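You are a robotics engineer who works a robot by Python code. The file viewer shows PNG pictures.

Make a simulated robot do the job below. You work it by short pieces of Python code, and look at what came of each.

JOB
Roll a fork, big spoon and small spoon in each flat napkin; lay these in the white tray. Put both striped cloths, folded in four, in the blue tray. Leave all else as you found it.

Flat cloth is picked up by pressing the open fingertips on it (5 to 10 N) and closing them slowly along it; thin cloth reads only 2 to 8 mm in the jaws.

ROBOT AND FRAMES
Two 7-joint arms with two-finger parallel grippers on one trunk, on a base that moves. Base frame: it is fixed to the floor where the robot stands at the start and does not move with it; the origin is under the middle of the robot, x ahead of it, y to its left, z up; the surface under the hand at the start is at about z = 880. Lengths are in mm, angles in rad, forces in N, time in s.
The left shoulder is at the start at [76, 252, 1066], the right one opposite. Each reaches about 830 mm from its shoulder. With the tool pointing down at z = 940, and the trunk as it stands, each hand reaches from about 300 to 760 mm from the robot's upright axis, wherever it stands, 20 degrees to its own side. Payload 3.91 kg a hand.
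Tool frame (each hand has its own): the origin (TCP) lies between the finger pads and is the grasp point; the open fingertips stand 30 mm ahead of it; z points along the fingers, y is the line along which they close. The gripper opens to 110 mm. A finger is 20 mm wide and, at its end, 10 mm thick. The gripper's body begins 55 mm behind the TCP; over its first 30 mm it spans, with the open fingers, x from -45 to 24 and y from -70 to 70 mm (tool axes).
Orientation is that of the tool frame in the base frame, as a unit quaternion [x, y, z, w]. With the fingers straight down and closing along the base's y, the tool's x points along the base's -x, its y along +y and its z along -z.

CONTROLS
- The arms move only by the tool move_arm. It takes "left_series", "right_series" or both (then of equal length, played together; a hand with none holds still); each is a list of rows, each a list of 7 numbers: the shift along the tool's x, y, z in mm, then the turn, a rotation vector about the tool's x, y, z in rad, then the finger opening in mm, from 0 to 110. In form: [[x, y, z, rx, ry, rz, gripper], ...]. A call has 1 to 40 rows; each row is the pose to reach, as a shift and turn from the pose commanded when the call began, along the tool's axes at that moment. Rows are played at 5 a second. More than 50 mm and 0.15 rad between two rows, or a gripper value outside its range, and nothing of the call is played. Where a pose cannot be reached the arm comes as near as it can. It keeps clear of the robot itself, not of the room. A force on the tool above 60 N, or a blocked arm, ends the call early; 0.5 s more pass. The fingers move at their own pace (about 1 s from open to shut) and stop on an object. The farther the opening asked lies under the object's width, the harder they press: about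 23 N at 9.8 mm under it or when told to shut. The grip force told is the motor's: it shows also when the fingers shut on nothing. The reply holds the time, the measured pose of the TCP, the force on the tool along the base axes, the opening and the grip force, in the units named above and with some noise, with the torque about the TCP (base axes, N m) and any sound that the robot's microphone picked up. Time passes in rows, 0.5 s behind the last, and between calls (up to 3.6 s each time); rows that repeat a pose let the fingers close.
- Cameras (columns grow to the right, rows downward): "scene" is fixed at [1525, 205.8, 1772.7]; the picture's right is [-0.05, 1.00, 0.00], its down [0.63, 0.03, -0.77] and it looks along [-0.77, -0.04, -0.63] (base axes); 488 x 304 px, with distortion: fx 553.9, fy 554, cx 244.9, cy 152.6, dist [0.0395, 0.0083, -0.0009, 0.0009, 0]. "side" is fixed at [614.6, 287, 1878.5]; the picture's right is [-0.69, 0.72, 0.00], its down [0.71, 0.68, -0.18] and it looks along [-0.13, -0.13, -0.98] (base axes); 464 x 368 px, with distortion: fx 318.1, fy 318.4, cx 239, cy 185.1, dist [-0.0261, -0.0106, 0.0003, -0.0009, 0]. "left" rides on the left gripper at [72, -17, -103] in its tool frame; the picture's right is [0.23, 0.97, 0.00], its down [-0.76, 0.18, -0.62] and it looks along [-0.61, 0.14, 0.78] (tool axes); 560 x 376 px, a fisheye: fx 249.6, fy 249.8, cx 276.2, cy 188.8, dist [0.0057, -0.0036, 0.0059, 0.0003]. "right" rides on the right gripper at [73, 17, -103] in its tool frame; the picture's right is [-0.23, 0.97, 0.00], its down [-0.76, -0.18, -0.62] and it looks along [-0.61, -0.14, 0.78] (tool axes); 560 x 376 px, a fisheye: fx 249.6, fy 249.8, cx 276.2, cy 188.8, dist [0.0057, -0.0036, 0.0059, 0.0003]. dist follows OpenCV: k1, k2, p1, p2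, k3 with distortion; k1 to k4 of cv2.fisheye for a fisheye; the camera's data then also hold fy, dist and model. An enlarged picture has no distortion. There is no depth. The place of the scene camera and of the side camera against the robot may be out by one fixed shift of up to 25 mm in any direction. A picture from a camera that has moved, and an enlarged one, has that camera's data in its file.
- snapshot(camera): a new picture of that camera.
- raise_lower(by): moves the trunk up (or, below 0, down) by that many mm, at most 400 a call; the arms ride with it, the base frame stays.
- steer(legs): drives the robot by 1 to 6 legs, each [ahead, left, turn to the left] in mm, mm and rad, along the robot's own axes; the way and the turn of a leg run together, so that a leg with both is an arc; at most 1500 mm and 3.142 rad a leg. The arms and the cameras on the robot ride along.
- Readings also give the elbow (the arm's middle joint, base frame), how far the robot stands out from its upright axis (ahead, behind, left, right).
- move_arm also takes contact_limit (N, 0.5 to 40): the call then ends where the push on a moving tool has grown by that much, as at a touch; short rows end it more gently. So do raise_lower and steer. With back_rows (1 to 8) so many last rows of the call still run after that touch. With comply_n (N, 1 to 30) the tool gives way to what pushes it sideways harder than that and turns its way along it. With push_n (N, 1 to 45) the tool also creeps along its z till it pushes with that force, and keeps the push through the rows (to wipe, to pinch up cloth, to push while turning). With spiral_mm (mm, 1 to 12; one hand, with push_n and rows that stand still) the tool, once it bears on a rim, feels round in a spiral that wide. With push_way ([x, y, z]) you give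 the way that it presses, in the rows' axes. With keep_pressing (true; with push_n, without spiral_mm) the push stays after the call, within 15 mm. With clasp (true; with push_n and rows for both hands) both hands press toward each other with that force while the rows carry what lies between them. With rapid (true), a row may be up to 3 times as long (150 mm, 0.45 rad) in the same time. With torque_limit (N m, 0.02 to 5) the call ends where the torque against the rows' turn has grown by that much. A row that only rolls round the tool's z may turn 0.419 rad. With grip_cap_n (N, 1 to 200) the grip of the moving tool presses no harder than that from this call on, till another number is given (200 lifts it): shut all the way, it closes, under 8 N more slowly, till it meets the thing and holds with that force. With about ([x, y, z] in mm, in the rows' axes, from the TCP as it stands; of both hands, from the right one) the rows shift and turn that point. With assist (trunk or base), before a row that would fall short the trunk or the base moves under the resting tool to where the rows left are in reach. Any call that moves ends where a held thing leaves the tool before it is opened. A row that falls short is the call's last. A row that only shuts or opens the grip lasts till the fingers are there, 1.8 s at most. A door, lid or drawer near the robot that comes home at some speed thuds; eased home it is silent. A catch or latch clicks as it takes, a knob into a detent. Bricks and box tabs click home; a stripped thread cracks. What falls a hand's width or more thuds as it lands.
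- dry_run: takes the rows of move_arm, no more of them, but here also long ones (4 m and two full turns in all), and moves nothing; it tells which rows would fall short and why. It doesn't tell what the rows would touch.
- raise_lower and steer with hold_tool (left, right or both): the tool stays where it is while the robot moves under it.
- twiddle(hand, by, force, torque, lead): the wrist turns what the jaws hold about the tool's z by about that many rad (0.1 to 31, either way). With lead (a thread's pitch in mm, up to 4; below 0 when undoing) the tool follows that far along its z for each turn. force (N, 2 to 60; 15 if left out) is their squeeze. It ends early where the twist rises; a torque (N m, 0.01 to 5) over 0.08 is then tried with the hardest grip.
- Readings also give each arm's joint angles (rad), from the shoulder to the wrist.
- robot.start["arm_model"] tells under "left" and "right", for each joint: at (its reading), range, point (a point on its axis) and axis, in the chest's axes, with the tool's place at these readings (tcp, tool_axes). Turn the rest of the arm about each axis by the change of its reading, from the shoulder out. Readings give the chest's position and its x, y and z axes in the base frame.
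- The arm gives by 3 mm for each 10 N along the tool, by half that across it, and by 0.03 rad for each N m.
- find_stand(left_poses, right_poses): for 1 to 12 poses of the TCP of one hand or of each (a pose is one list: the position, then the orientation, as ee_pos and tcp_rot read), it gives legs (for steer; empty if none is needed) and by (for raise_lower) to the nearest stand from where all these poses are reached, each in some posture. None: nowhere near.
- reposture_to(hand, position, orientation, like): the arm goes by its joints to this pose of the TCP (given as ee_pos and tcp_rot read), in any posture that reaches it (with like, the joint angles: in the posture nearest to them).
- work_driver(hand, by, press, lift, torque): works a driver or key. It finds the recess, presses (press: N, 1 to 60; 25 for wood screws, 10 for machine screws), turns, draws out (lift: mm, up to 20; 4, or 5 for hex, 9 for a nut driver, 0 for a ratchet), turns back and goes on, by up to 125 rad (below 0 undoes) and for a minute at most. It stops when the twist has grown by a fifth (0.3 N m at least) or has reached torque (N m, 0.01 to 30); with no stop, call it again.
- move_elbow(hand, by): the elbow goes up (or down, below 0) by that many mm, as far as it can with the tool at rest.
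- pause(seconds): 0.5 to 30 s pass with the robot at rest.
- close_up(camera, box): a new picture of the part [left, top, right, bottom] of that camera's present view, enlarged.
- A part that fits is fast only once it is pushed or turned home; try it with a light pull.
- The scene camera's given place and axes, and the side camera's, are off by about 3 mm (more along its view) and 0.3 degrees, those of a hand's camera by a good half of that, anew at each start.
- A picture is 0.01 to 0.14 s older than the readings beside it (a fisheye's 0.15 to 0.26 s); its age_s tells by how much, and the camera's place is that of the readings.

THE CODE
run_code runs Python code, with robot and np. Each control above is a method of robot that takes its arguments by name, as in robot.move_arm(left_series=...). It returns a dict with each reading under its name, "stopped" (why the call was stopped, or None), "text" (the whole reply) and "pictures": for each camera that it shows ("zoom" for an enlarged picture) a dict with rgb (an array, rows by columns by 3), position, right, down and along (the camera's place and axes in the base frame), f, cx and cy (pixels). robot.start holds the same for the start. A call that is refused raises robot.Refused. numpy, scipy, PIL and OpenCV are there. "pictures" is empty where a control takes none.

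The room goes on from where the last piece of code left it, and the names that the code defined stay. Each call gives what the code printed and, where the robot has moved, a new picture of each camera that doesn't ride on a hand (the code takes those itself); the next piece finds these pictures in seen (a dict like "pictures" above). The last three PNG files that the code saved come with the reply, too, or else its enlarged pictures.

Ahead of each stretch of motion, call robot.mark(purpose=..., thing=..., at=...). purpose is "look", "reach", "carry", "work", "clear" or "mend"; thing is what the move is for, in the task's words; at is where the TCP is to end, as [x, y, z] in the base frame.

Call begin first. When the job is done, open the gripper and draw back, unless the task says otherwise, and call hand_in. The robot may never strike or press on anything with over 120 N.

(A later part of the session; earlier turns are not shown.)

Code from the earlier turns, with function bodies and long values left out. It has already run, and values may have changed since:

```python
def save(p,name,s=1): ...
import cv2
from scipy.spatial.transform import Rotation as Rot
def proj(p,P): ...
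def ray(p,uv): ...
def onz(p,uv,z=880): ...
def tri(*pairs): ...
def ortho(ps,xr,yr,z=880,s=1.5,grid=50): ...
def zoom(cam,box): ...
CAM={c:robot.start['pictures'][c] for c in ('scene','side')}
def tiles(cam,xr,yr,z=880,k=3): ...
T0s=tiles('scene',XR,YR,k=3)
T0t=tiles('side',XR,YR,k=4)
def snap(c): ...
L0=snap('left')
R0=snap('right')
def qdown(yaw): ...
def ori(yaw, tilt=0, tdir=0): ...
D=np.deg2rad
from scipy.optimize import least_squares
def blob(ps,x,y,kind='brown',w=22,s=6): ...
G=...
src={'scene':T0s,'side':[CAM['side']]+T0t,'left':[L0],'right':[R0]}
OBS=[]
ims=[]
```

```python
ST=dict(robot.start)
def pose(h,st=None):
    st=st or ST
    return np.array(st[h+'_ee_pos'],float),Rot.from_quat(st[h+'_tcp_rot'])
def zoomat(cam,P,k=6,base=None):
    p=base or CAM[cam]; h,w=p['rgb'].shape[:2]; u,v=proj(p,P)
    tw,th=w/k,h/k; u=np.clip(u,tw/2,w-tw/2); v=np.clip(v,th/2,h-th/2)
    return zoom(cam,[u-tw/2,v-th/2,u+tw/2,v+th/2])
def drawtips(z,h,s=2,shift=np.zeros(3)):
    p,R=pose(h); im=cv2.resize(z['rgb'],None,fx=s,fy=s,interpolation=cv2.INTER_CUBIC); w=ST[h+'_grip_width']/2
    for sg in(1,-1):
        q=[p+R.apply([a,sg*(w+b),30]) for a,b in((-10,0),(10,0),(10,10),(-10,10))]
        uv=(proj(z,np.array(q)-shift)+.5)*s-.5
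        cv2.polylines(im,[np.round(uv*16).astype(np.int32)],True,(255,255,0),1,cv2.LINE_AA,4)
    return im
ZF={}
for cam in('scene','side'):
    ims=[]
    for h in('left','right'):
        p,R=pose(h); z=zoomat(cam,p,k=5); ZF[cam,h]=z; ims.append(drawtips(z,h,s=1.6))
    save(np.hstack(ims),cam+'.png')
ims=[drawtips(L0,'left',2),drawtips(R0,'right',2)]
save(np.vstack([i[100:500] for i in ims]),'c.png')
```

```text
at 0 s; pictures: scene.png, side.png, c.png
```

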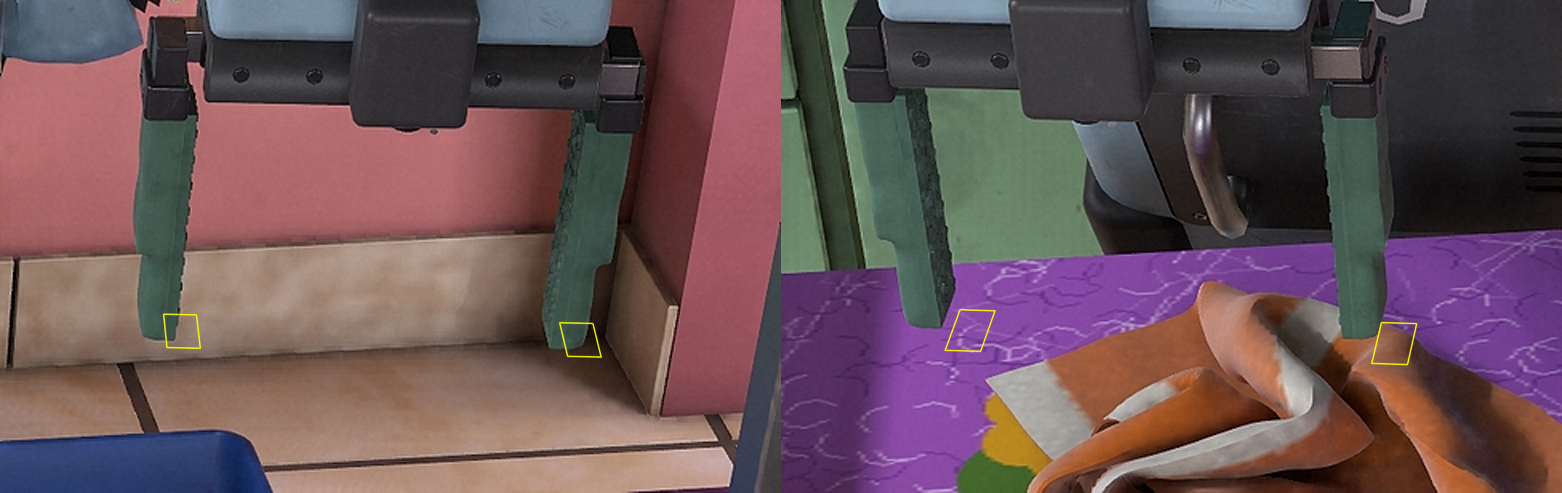

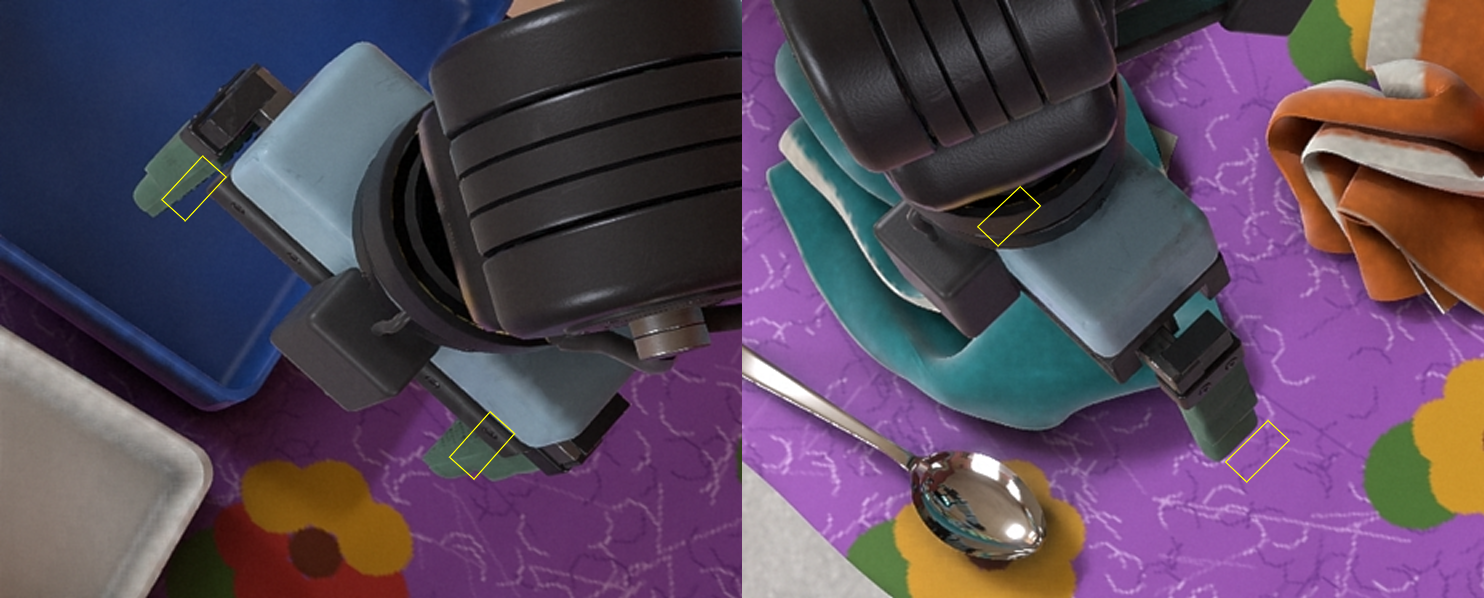

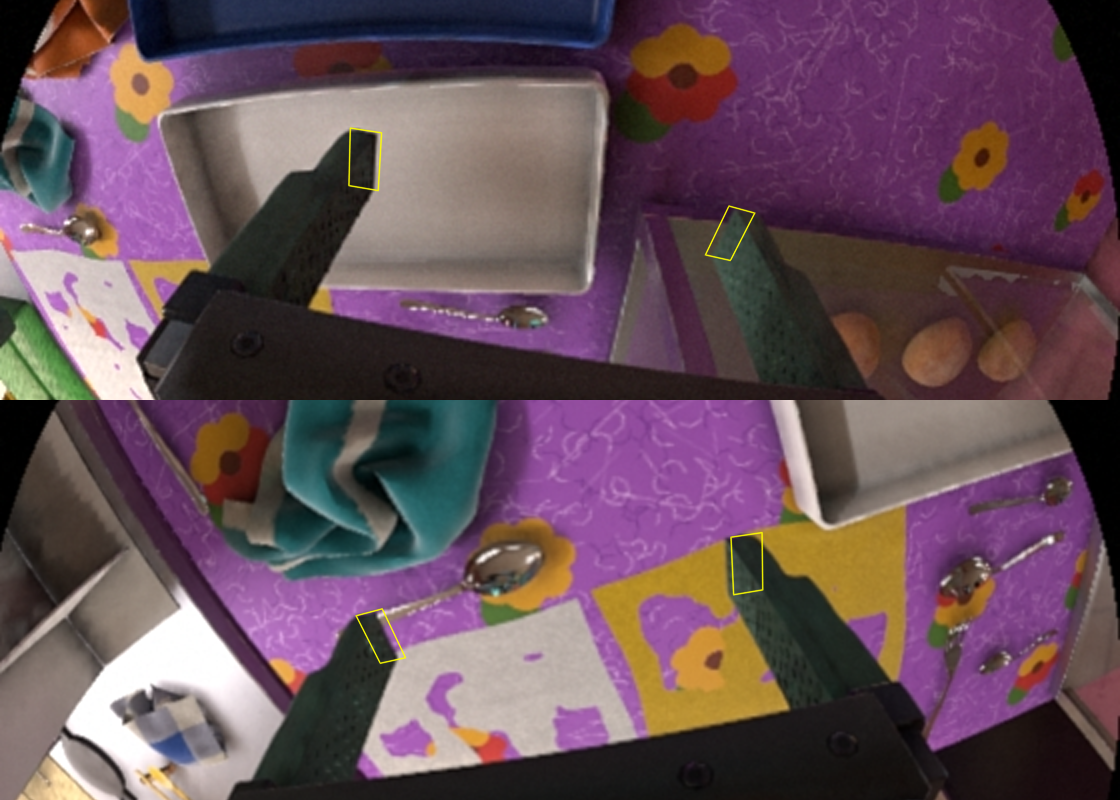

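```python
def refine(src_a,src_b,x,y,w=28,s=3,m=18):
    a=ortho(src_a,(x-w,x+w),(y-w,y+w),s=s,grid=0); b=ortho(src_b,(x-w-m,x+w+m),(y-w-m,y+w+m),s=s,grid=0)
    a=cv2.GaussianBlur(a,(0,0),2); b=cv2.GaussianBlur(b,(0,0),2)
    c=cv2.matchTemplate(b,a,cv2.TM_CCOEFF_NORMED); _,mx,_,(u,v)=cv2.minMaxLoc(c)
    return np.array([x+m-v/s,y+m-u/s,880]),mx
OBS=[o for o in OBS if o[0] not in('G','H')]
OBS+=[('G','side',np.array([140,616.6,880])),('G','left',np.array([130.8,628.7,880]))]
for i,(x,y,cs) in enumerate([(612,-40,['scene','right']),(660,-92,['scene','right']),(670,-175,['scene','right']),(725,-235,['scene','right']),(685,210,['scene']),(860,130,['scene']),(870,-60,['scene']),(300,-250,[]),(250,-250,[]),(630,20,['scene','right'])]):
    if cs: OBS.append((i,'side',np.array([x,y,880.])))
    for c in cs:
        P,mx=refine(src['side'],src[c],x,y); print(i,c,P.round(1),round(mx,2))
        if mx>0.75: OBS.append((i,c,P))
C0={'scene':CAM['scene'],'side':CAM['side'],'left':L0,'right':R0}
FO=[('scene','left',(176,340),(-10,-55.5,29.5)),('scene','left',(549,348),(-10,55.5,29.5)),('scene','right',(160,327),(-10,-55.5,29.5)),('scene','right',(561,337),(-10,55.5,29.5)),
    ('side','left',(153,217),(-10,-55.5,29.5)),('side','left',(425,459),(-10,55.5,29.5)),('side','right',(1218-742,463),(-10,64.5,29.5))]
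keys=sorted({str(o[0]) for o in OBS}); cams=['scene','side','left','right']
def res(v):
    sh=v[:3]; zt=v[3]; cp=v[4:28].reshape(4,6); pts=v[28:].reshape(-1,2); out=[]
    for k,c,P in OBS:
        i=cams.index(c); o=C0[c]['position']; d=Rot.from_rotvec(cp[i,3:]).apply(P-o); o2=o+cp[i,:3]+(sh if i<2 else 0)
        Q=o2+d*(zt-o2[2])/d[2]; out+=list((Q[:2]-pts[keys.index(str(k))])/(0.7 if i<2 else 1.2))
    for c,h,uv,t in FO:
        i=cams.index(c); d=Rot.from_rotvec(cp[i,3:]).apply(ray(ZF[c,h],(np.array(uv)+.5)/1.6-.5)[0]); o2=C0[c]['position']+cp[i,:3]+sh
        p,R=pose(h); X=p+R.apply(t)+cp[cams.index(h),:3]; e=X-o2; out+=list((e-d*(e@d))/1.5)
    out+=list(sh/15)+[(zt-880)/4]+list((cp[:2,:3]/2.5).ravel())+list((cp[:2,3:]/0.004).ravel())+list((cp[2:,:3]/2.2).ravel())+list((cp[2:,3:]/0.006).ravel())
    return np.array(out)
v0=np.r_[0,0,0,880,np.zeros(24),np.concatenate([[o[2][:2] for o in OBS if str(o[0])==k][0] for k in keys])]
sol=least_squares(res,v0,x_scale='jac'); v=sol.x
print('shift',v[:3].round(1),'zt',v[3].round(1)); print(v[4:28].reshape(4,6).round(4)); print(np.abs(sol.fun).max(),sol.cost)
print(dict(zip(keys,v[28:].reshape(-1,2).round(1).tolist())))
CORR={c:(v[:3]+v[4+6*i:7+6*i],Rot.from_rotvec(v[7+6*i:10+6*i])) for i,c in enumerate(cams[:2])}
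MARK=dict(zip(keys,v[28:].reshape(-1,2)))
```

```text
0 scene [606.  -38.3 880. ] 0.98
0 right [603.  -31.3 880. ] 0.99
1 scene [654.7 -90.  880. ] 0.98
1 right [649.3 -82.3 880. ] 0.91
2 scene [ 665.3 -173.3  880. ] 0.99
2 right [ 659.  -162.7  880. ] 0.97
3 scene [ 721.  -233.3  880. ] 0.99
3 right [ 711.7 -220.7  880. ] 0.91
4 scene [677.7 212.7 880. ] 0.99
5 scene [853.3 133.7 880. ] 0.99
6 scene [865. -57. 880.] 0.99
9 scene [623.7  22.  880. ] 0.99
9 right [620.3  27.  880. ] 0.98
shift [-3.9  5.6 -6. ] zt 879.0
[[-1.6520e-01 -6.3630e-01 -1.6156e+00 -1.6000e-03  3.0000e-04 -3.2000e-03]
 [ 5.5700e-02  7.9120e-01  1.4480e+00  1.9000e-03  1.8000e-03  2.7000e-03]
 [ 1.0948e+00  9.4900e-02 -3.0755e+00 -4.6000e-03 -4.9000e-03  3.3000e-03]
 [-1.0100e+00 -2.1490e-01  3.5130e+00  2.4000e-03 -8.0000e-03  2.9000e-03]]
1.596822507296483 9.101652603371104
{'0': [607.2, -30.4], '1': [655.2, -81.9], '2': [665.4, -164.5], '3': [720.2, -224.1], '4': [679.3, 218.8], '5': [853.6, 139.7], '6': [864.2, -49.5], '9': [625.0, 29.4], 'A': [397.5, 51.3], 'B': [799.0, 501.5], 'C': [328.1, 489.2], 'E': [693.3, 63.8], 'G': [134.4, 623.2]}
at 0 s; pictures: none, as the robot has not moved
```

```python
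ZT=879.0
def fix(p,c):
    if c not in CORR or p.get('fixed'): return p
    q=dict(p); t,R=CORR[c]; q['position']=p['position']+t; q['fixed']=True
    for k in('right','down','along'): q[k]=R.apply(p[k])
    return q
def zoom(cam,box):
    return fix(robot.close_up(camera=cam,box=[float(b) for b in box])['pictures']['zoom'],cam)
CAM={c:fix(robot.start['pictures'][c],c) for c in('scene','side')}
def view(xr,yr,z=ZT,s=2.5,k=4,grid=50,names=('a.png','b.png'),cams=('scene','side')):
    out={}
    for c,n in zip(cams,names):
        out[c]=tiles(c,xr,yr,z,k=k); save(ortho(out[c],xr,yr,z=z,s=s,grid=grid),n)
    return out
V1=view((530,900),(240,560),s=3,k=6,grid=20)
```

```text
at 0 s; pictures: a.png, b.png
```

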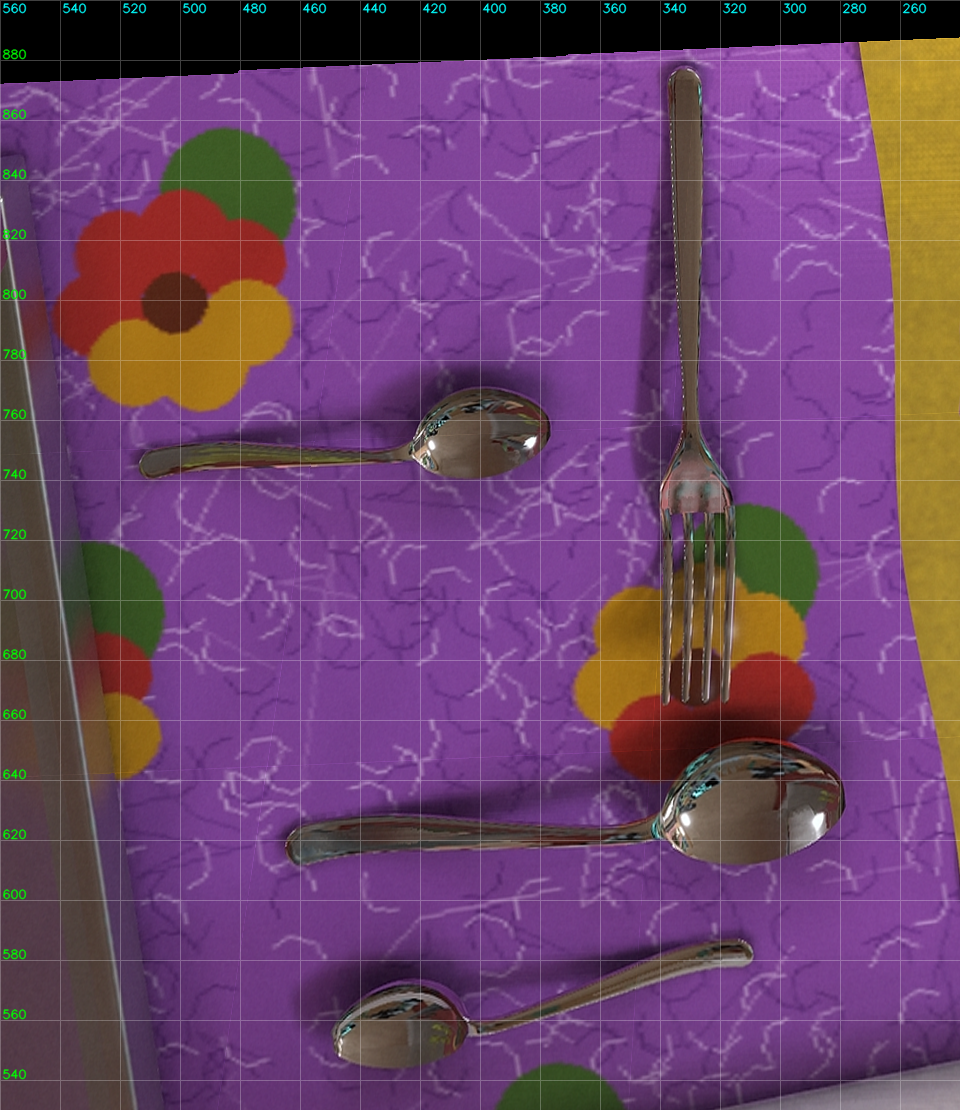

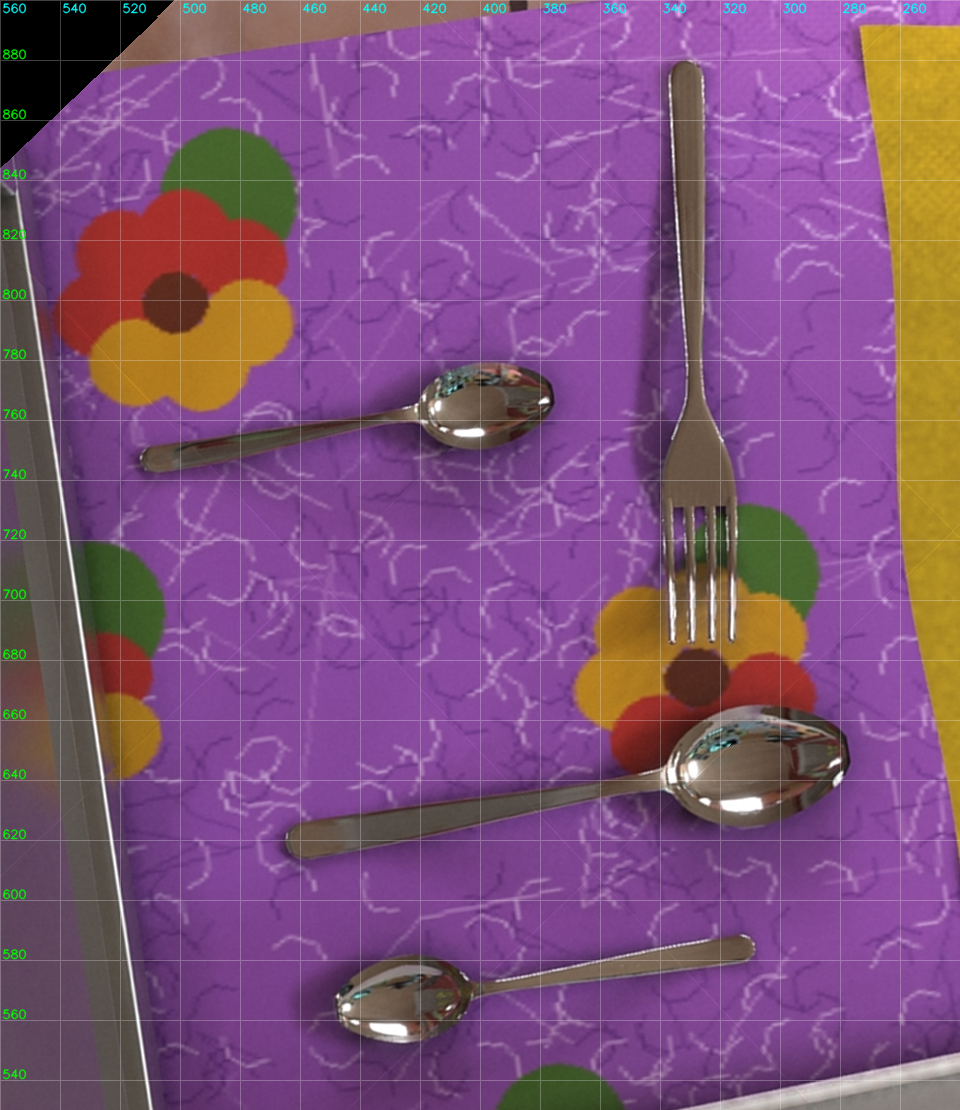

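```python
V2=view((190,660),(-380,110),s=2.4,k=6,grid=20)
```

```text
at 0 s; pictures: a.png, b.png
```

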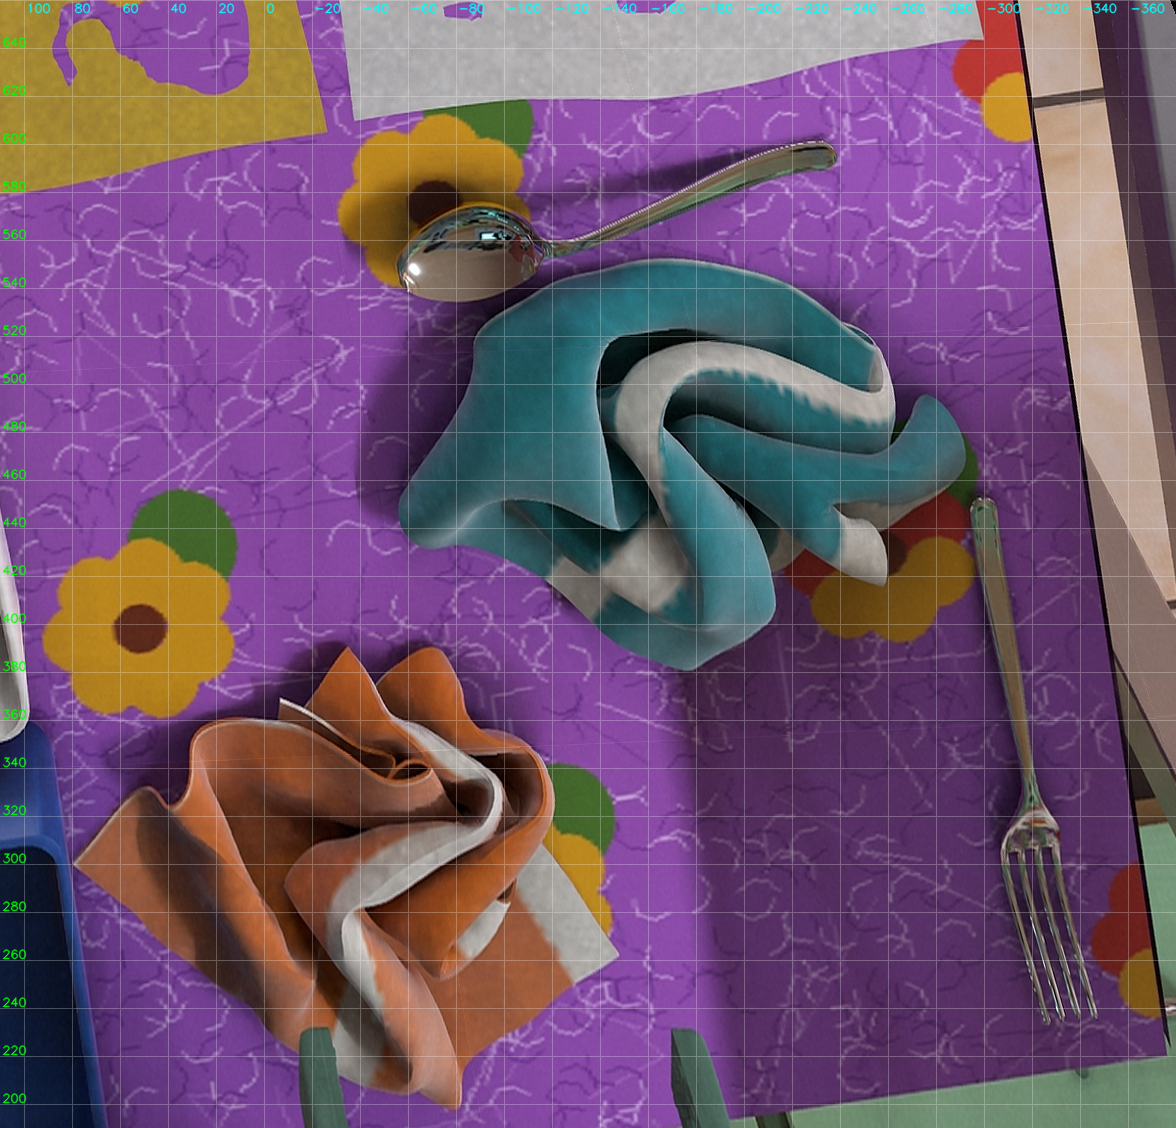

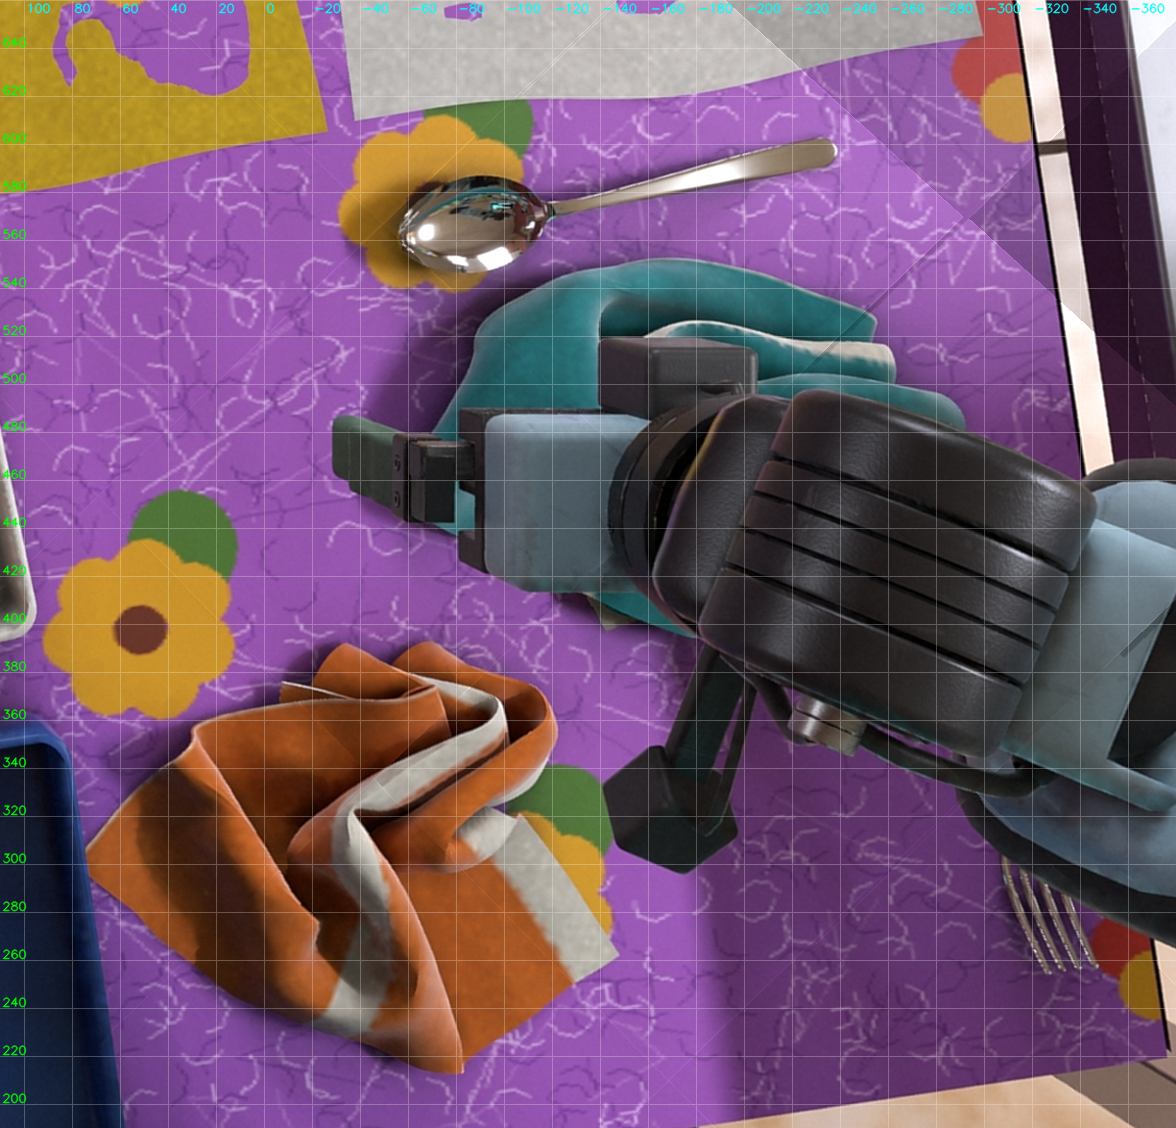

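```python
from scipy.spatial.transform import Slerp
from scipy.interpolate import PchipInterpolator
AM=robot.start['arm_model']
def fk(h,q,st=None):
    st=st or ST; m=AM[h]; R=np.eye(3); t=np.zeros(3); pts=[]
    for i in range(7):
        a=np.array(m['axis'][i]); a=a/np.linalg.norm(a); p=np.array(m['point'][i]); pts.append(R@p+t)
        Ri=Rot.from_rotvec(a*(q[i]-m['at'][i])).as_matrix(); t=t+R@(p-Ri@p); R=R@Ri
    C=np.array(st['chest axes']).T; c=np.array(st['chest position'])
    return C@(R@np.array(m['tcp'])+t)+c, Rot.from_matrix(C@R@np.array(m['tool_axes']).T), np.array(pts)@C.T+c
for h in('left','right'):
    p,R,pts=fk(h,ST[h+'_joint angles']); print(p.round(1),R.as_quat().round(3),pts[[1,3,5]].round(0))
CMD={h:pose(h) for h in('left','right')}; GR={'left':110.,'right':110.}
def rel(h,p,R,g):
    p0,R0=CMD[h]; return [float(x) for x in (*R0.inv().apply(np.asarray(p,float)-p0),*(R0.inv()*R).as_rotvec(),g)]
for x in(700,720,750,800):
    r=robot.dry_run(right_series=[rel('right',[x,-252,910],ori(np.pi),110)]); print(x,r['text'])
for x,t in((800,35),(830,40),(850,45)):
    r=robot.dry_run(right_series=[rel('right',np.array([x,-252,880])-ori(np.pi,D(t)).apply([0,0,30]),ori(np.pi,D(t)),110)]); print(x,t,r['text'])
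print(r.keys())
za=zoom('scene',[100,0,380,150]); zb=zoom('side',[150,0,464,200])
f=lambda u,v:(np.array([u,v])+.5)/2.5-.5
print('screw',tri((za,f(740,183)),(zb,f(647,437))),tri((za,f(841,184)),(zb,f(709,492))))
print('block corner',tri((za,f(868,212)),(zb,f(720,513))))
print('chest corner',tri((za,f(660,140)),(zb,f(592,395))))
```

```text
[ 329.6  397.7 1118.3] [ 0.002  1.     0.002 -0.001] [[  77.  252. 1066.]
 [  72.  545. 1225.]
 [ 330.  397. 1308.]]
[ 501.6  -30.8 1097. ] [ 0.003  1.     0.    -0.003] [[  77. -252. 1066.]
 [ 362. -300. 1233.]
 [ 503.  -31. 1287.]]
700 every row is in reach
720 every row is in reach
750 right hand would fall short: row 1 (row 1: joint 7 at its end (1 is at the shoulder); short by 53.0 mm and 0.0 rad; no clear posture reaches the last pose from here; it does with the base 100.0 mm ahead and 0.0 to the left; it does with the tool turned by [0.0, -0.524, 0.0] rad about the base axes; with assist the robot looks for a place from which the rows are in reach)
800 right hand would fall short: row 1 (row 1: the arm is stretched; short by 126.0 mm and 0.0 rad; no clear posture reaches the last pose from here; it does with the base 200.0 mm ahead and 0.0 to the left; with assist the robot looks for a place from which the rows are in reach)
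800 35 every row is in reach
830 40 every row is in reach
850 45 every row is in reach
dict_keys(['stopped', 'text', 'every row is in reach', 'pictures'])
screw (array([ 165.87866186,  215.05526925, 1052.39491506]), [array([-0.4, -0.1]), array([0.3, 0.3])]) (array([ 167.88153412,  277.8666939 , 1054.02978719]), [array([-0.1, -0. ]), array([0.1, 0.1])])
block corner (array([ 163.86023494,  295.32837138, 1032.99698431]), [array([-0.5, -0.1]), array([0.3, 0.3])])
chest corner (array([ 190.61699137,  167.13035196, 1092.79745895]), [array([0.2, 0. ]), array([-0.1, -0.1])])
at 0 s; pictures: scene, side, 127_zoom.png, 128_zoom.png
```

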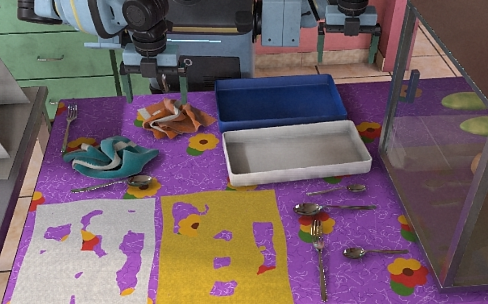

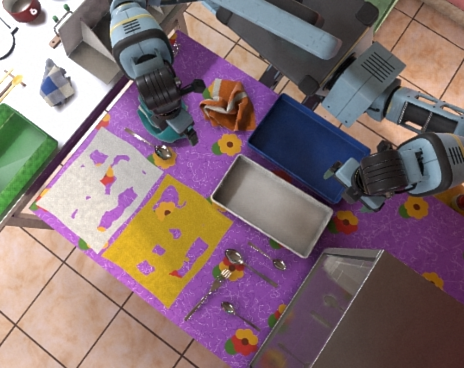

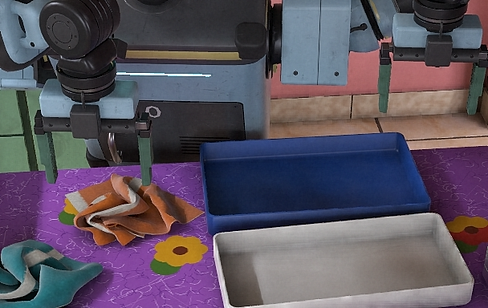

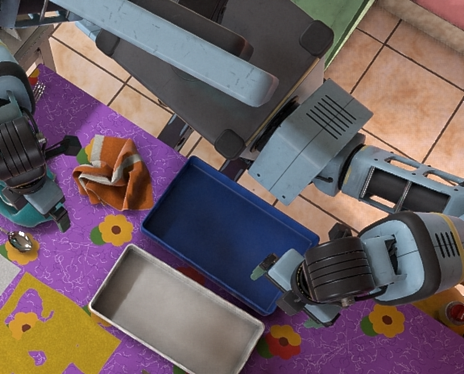

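```python
Rf=ori(np.pi,D(60))
def probe(W):
    p=np.array(W,float)+Rf.apply([0,0,190])
    return robot.dry_run(right_series=[rel('right',p,Rf,110)])['text']
for W in [(650,-252,1400),(620,-252,1450),(590,-252,1500),(560,-252,1550),(530,-252,1600),(500,-252,1650),(690,-252,1300),(700,-252,850),(720,-252,800),(750,-252,780)]:
    print(W,probe(W)[:330])
```

```text
(650, -252, 1400) right hand would fall short: row 1 (row 1: joint 7 at its end (1 is at the shoulder); short by 47.0 mm and 0.105 rad; the last pose is in reach with the trunk moved by 100.0 mm; with assist the robot looks for a place from which the rows are in reach)
(620, -252, 1450) right hand would fall short: row 1 (row 1: joint 7 at its end (1 is at the shoulder); short by 51.0 mm and 0.122 rad; the last pose is in reach with the trunk moved by 100.0 mm; with assist the robot looks for a place from which the rows are in reach)
(590, -252, 1500) right hand would fall short: row 1 (row 1: joint 7 at its end (1 is at the shoulder); short by 69.0 mm and 0.157 rad; the last pose is in reach with the trunk moved by 100.0 mm; with assist the robot looks for a place from which the rows are in reach)
(560, -252, 1550) right hand would fall short: row 1 (row 1: the arm is stretched; short by 95.0 mm and 0.209 rad; the last pose is in reach with the trunk moved by 100.0 mm; with assist the robot looks for a place from which the rows are in reach)
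(530, -252, 1600) right hand would fall short: row 1 (row 1: joint 1 at its end (1 is at the shoulder); short by 126.0 mm and 0.262 rad; the last pose is in reach with the trunk moved by 100.0 mm; with assist the robot looks for a place from which the rows are in reach)
(500, -252, 1650) right hand would fall short: row 1 (row 1: joint 1 at its end (1 is at the shoulder); short by 167.0 mm and 0.314 rad; the last pose is in reach with the trunk moved by 150.0 mm; with assist the robot looks for a place from which the rows are in reach)
(690, -252, 1300) right hand would fall short: row 1 (row 1: joint 7 at its end (1 is at the shoulder); short by 28.0 mm and 0.07 rad; no clear posture reaches the last pose from here; it does with the base 100.0 mm ahead and 0.0 to the left; with assist the robot looks for a place from which the rows are in reach)
(700, -252, 850) right hand would fall short: row 1 (row 1: the arm is stretched; short by 23.0 mm and 0.052 rad; the last pose is in reach with the trunk moved by -150.0 mm; with assist the robot looks for a place from which the rows are in reach)
(720, -252, 800) right hand would fall short: row 1 (row 1: the arm is stretched; short by 71.0 mm and 0.122 rad; the last pose is in reach with the trunk moved by -250.0 mm; with assist the robot looks for a place from which the rows are in reach)
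(750, -252, 780) right hand would fall short: row 1 (row 1: the arm is stretched; short by 120.0 mm and 0.192 rad; the last pose is in reach with the trunk moved by -200.0 mm; with assist the robot looks for a place from which the rows are in reach)
at 0 s; pictures: scene, side
```

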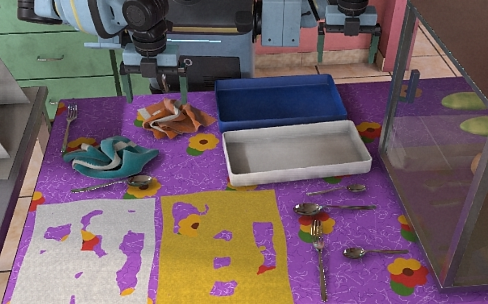

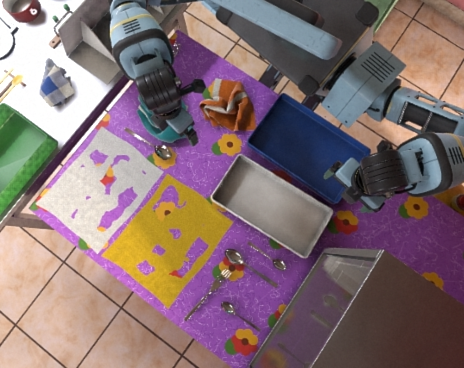

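```python
def upd(r):
    for k,v in r.items():
        if k not in('pictures',): ST[k]=v
    return r
def brief(r,hs=('left','right')):
    print('t',r.get('time_s'),'stopped:',r.get('stopped'))
    for h in hs:
        print(h,r.get(h+'_ee_pos'),'F',r.get(h+'_wrist_force'),'grip',r.get(h+'_grip_width'),r.get(h+'_grasp_force'),'elbow',r.get(h+'_elbow'),'q',np.round(r.get(h+'_joint angles',[]),2).tolist())
robot.mark(purpose='reach',thing='cutlery and napkins at the far side of the table',at=[329,398,1118])
r=upd(robot.raise_lower(by=100,hold_tool='both')); print(r['text'])
save(zoom('scene',[100,0,380,150]),'a.png',2.5)
```

```text
time_s: 2.2
left_ee_pos: [329.4, 398.2, 1117.3]
left_tcp_rot: [0.003, 1.0, 0.002, -0.001]
left_wrist_force: [-0.3, 0.1, 0.6]
left_torque: [-0.02, -0.03, 0.0]
left_grip_width: 110.0
left_grasp_force: 0.1
left_joint angles: [0.536, 1.916, 0.164, 2.217, 2.018, -1.593, 0.653]
left_elbow: [70.0, 562.9, 1289.1]
right_ee_pos: [501.3, -31.4, 1095.9]
right_tcp_rot: [0.002, 1.0, 0.0, -0.004]
right_wrist_force: [0.3, -0.2, 0.1]
right_torque: [0.03, 0.04, -0.01]
right_grip_width: 110.0
right_grasp_force: 0.1
right_joint angles: [2.395, 0.246, -1.789, 1.484, -1.154, 1.506, -1.96]
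right_elbow: [359.9, -305.1, 1295.1]
trunk travel left (down, up): [-429.0, 86.0]
robot x, y, heading: [0.1, -5.0, -0.002]
stands out: [550.0, 280.0, 640.0, 370.0]
chest position: [37.1, -0.0, 1176.7]
chest axes: [[0.9168, 0.0, -0.3994], [0.0, 1.0, 0.0], [0.3994, 0.0, 0.9168]]
at 2 s; pictures: scene, side, a.png
```

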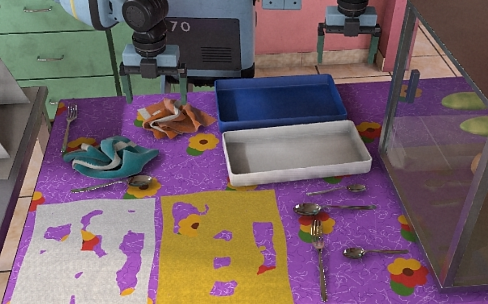

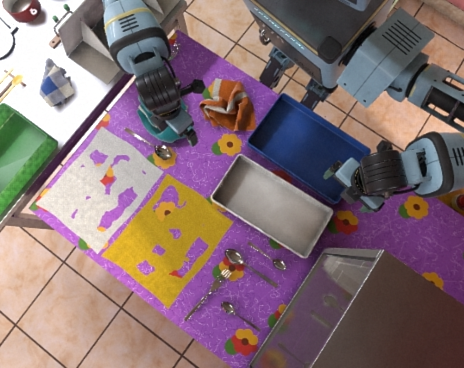

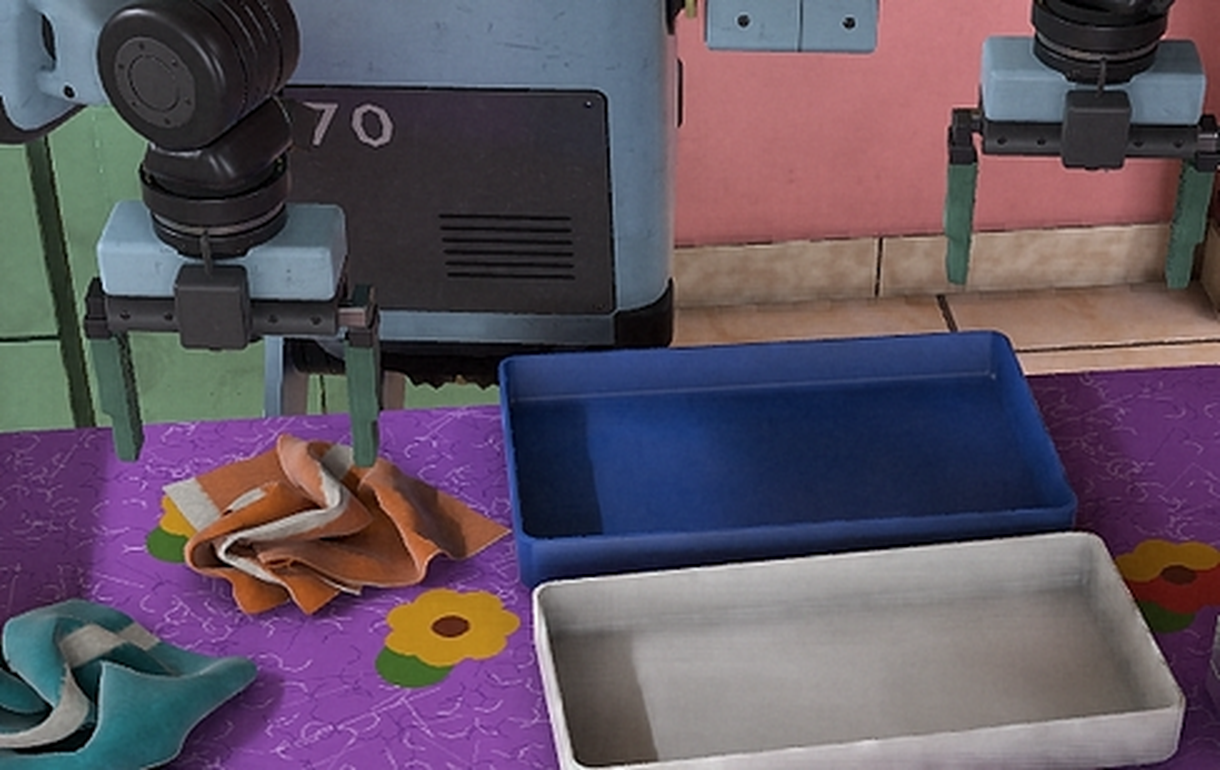

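```python
zc=zoom('side',[230,0,385,123]); save(zc,'b.png',2.5)
za=zoom('scene',[150,0,312,101]); save(za,'a.png',2.5)
for x in(780,810,840):
    r=robot.find_stand(right_poses=[[x,-100,910]+list(ori(np.pi,D(30)).as_quat())],left_poses=[[x,100,910]+list(ori(np.pi,D(30)).as_quat())])
    print(x,r['text'].replace('\n',' '))
```

```text
780 legs: [[75.0, 0.0, 0.0]] by: 0.0
810 legs: None by: None
840 legs: None by: None
at 2 s; pictures: scene, side, b.png, a.png
```

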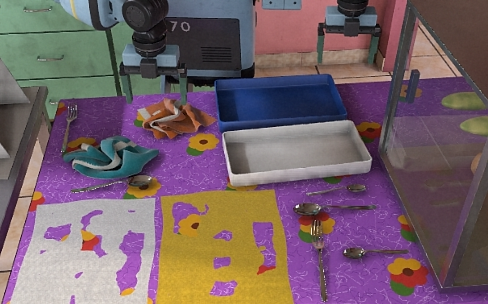

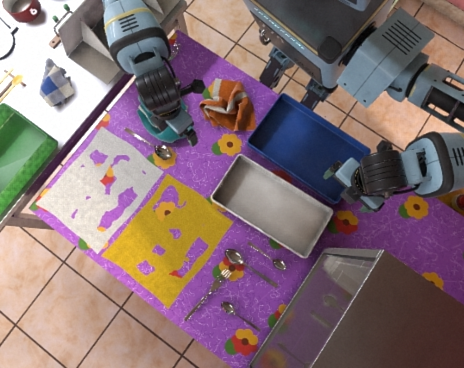

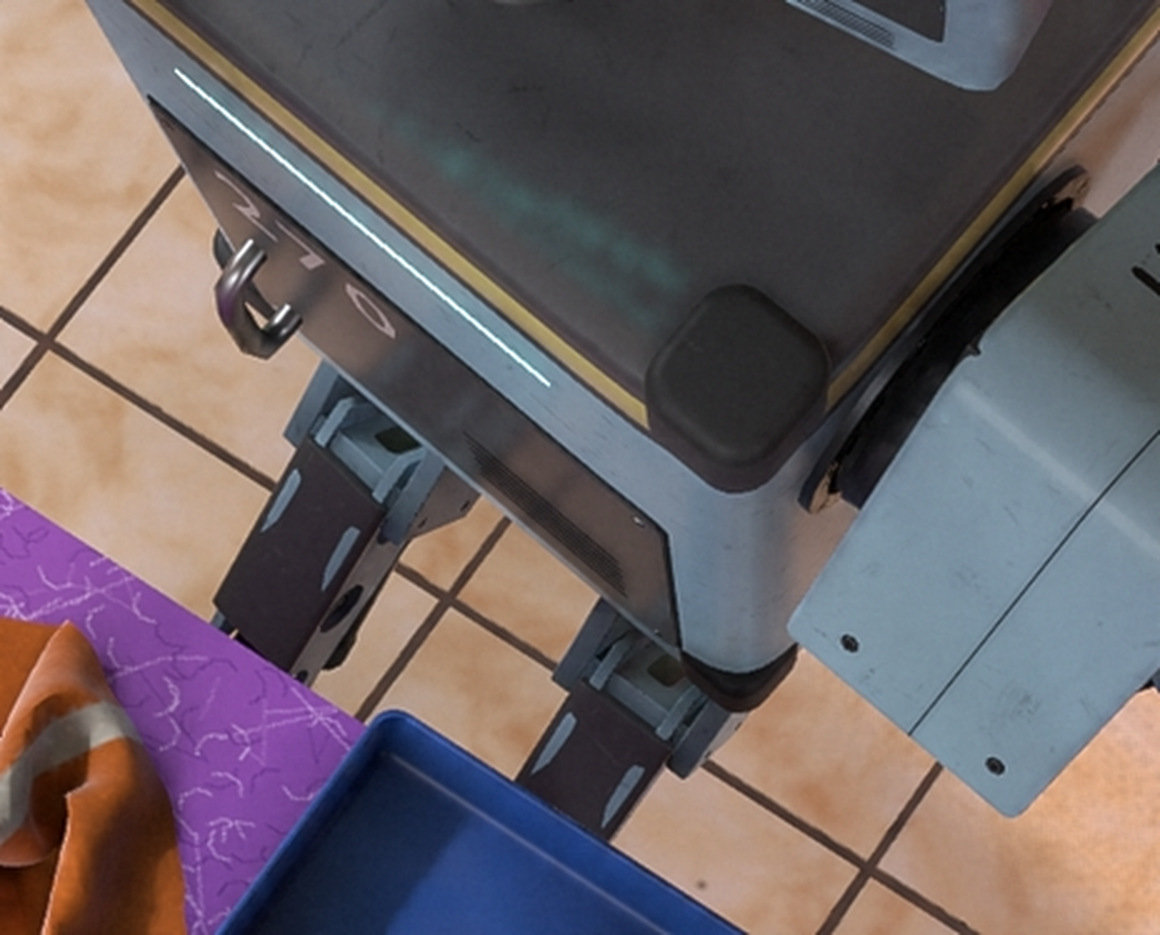

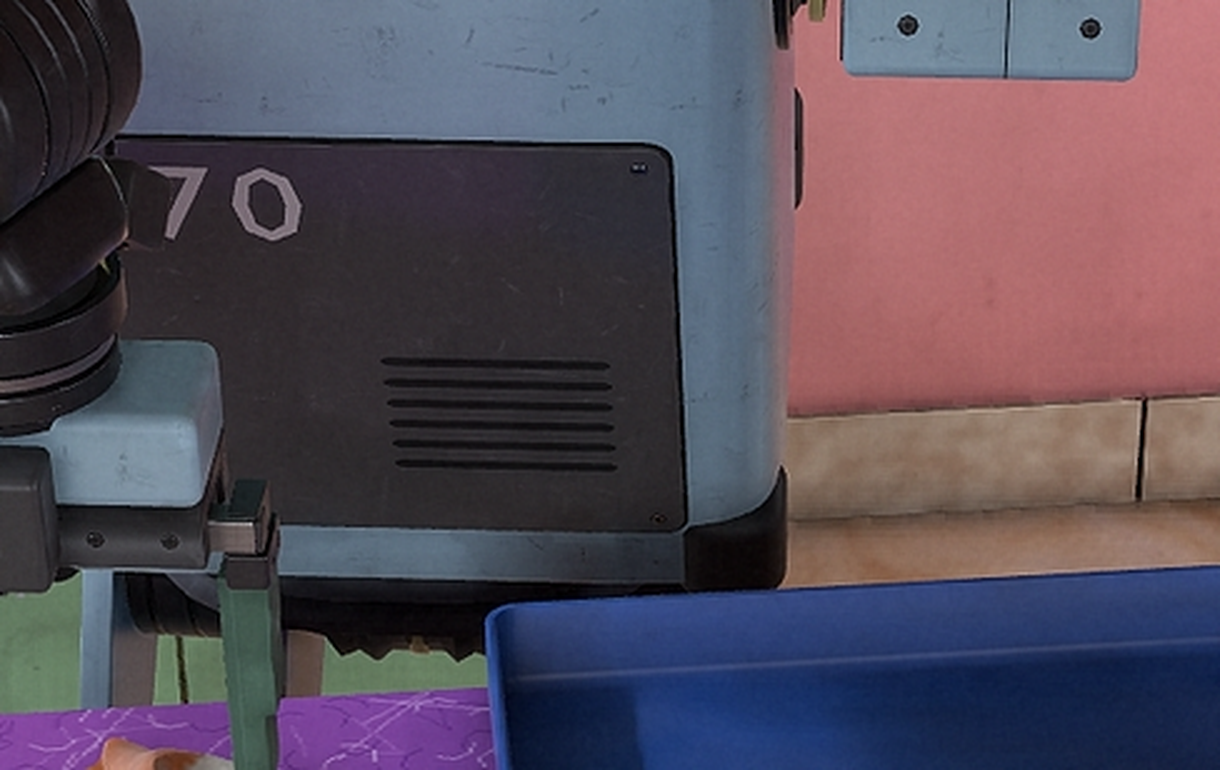

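```python
print('upper screw',tri((za,f(639,168)),(zc,f(639,521))))
print('lower screw',tri((za,f(658,518)),(zc,f(659,635))))
print('bottom',tri((za,f(688,590)),(zc,f(692,680))))
print('tray corner',tri((za,f(495,612)),(zc,f(385,716))))
V3=view((80,620),(20,520),z=ZT+50,s=1.8,k=4,grid=50)
```

```text
upper screw (array([ 116.75982822,  118.89231876, 1079.4202016 ]), [array([-0.1, -0.1]), array([0.1, 0.1])])
lower screw (array([ 30.75121677, 119.48210451, 881.87683183]), [array([0.3, 0.1]), array([-0.2, -0.2])])
bottom (array([  8.44676934, 134.09532607, 833.28561022]), [array([3.8, 0.8]), array([-2.2, -2.5])])
tray corner (array([165.29924073,  64.77217788, 919.10589113]), [array([-0.1, -0. ]), array([0.1, 0.1])])
at 2 s; pictures: a.png, b.png
```

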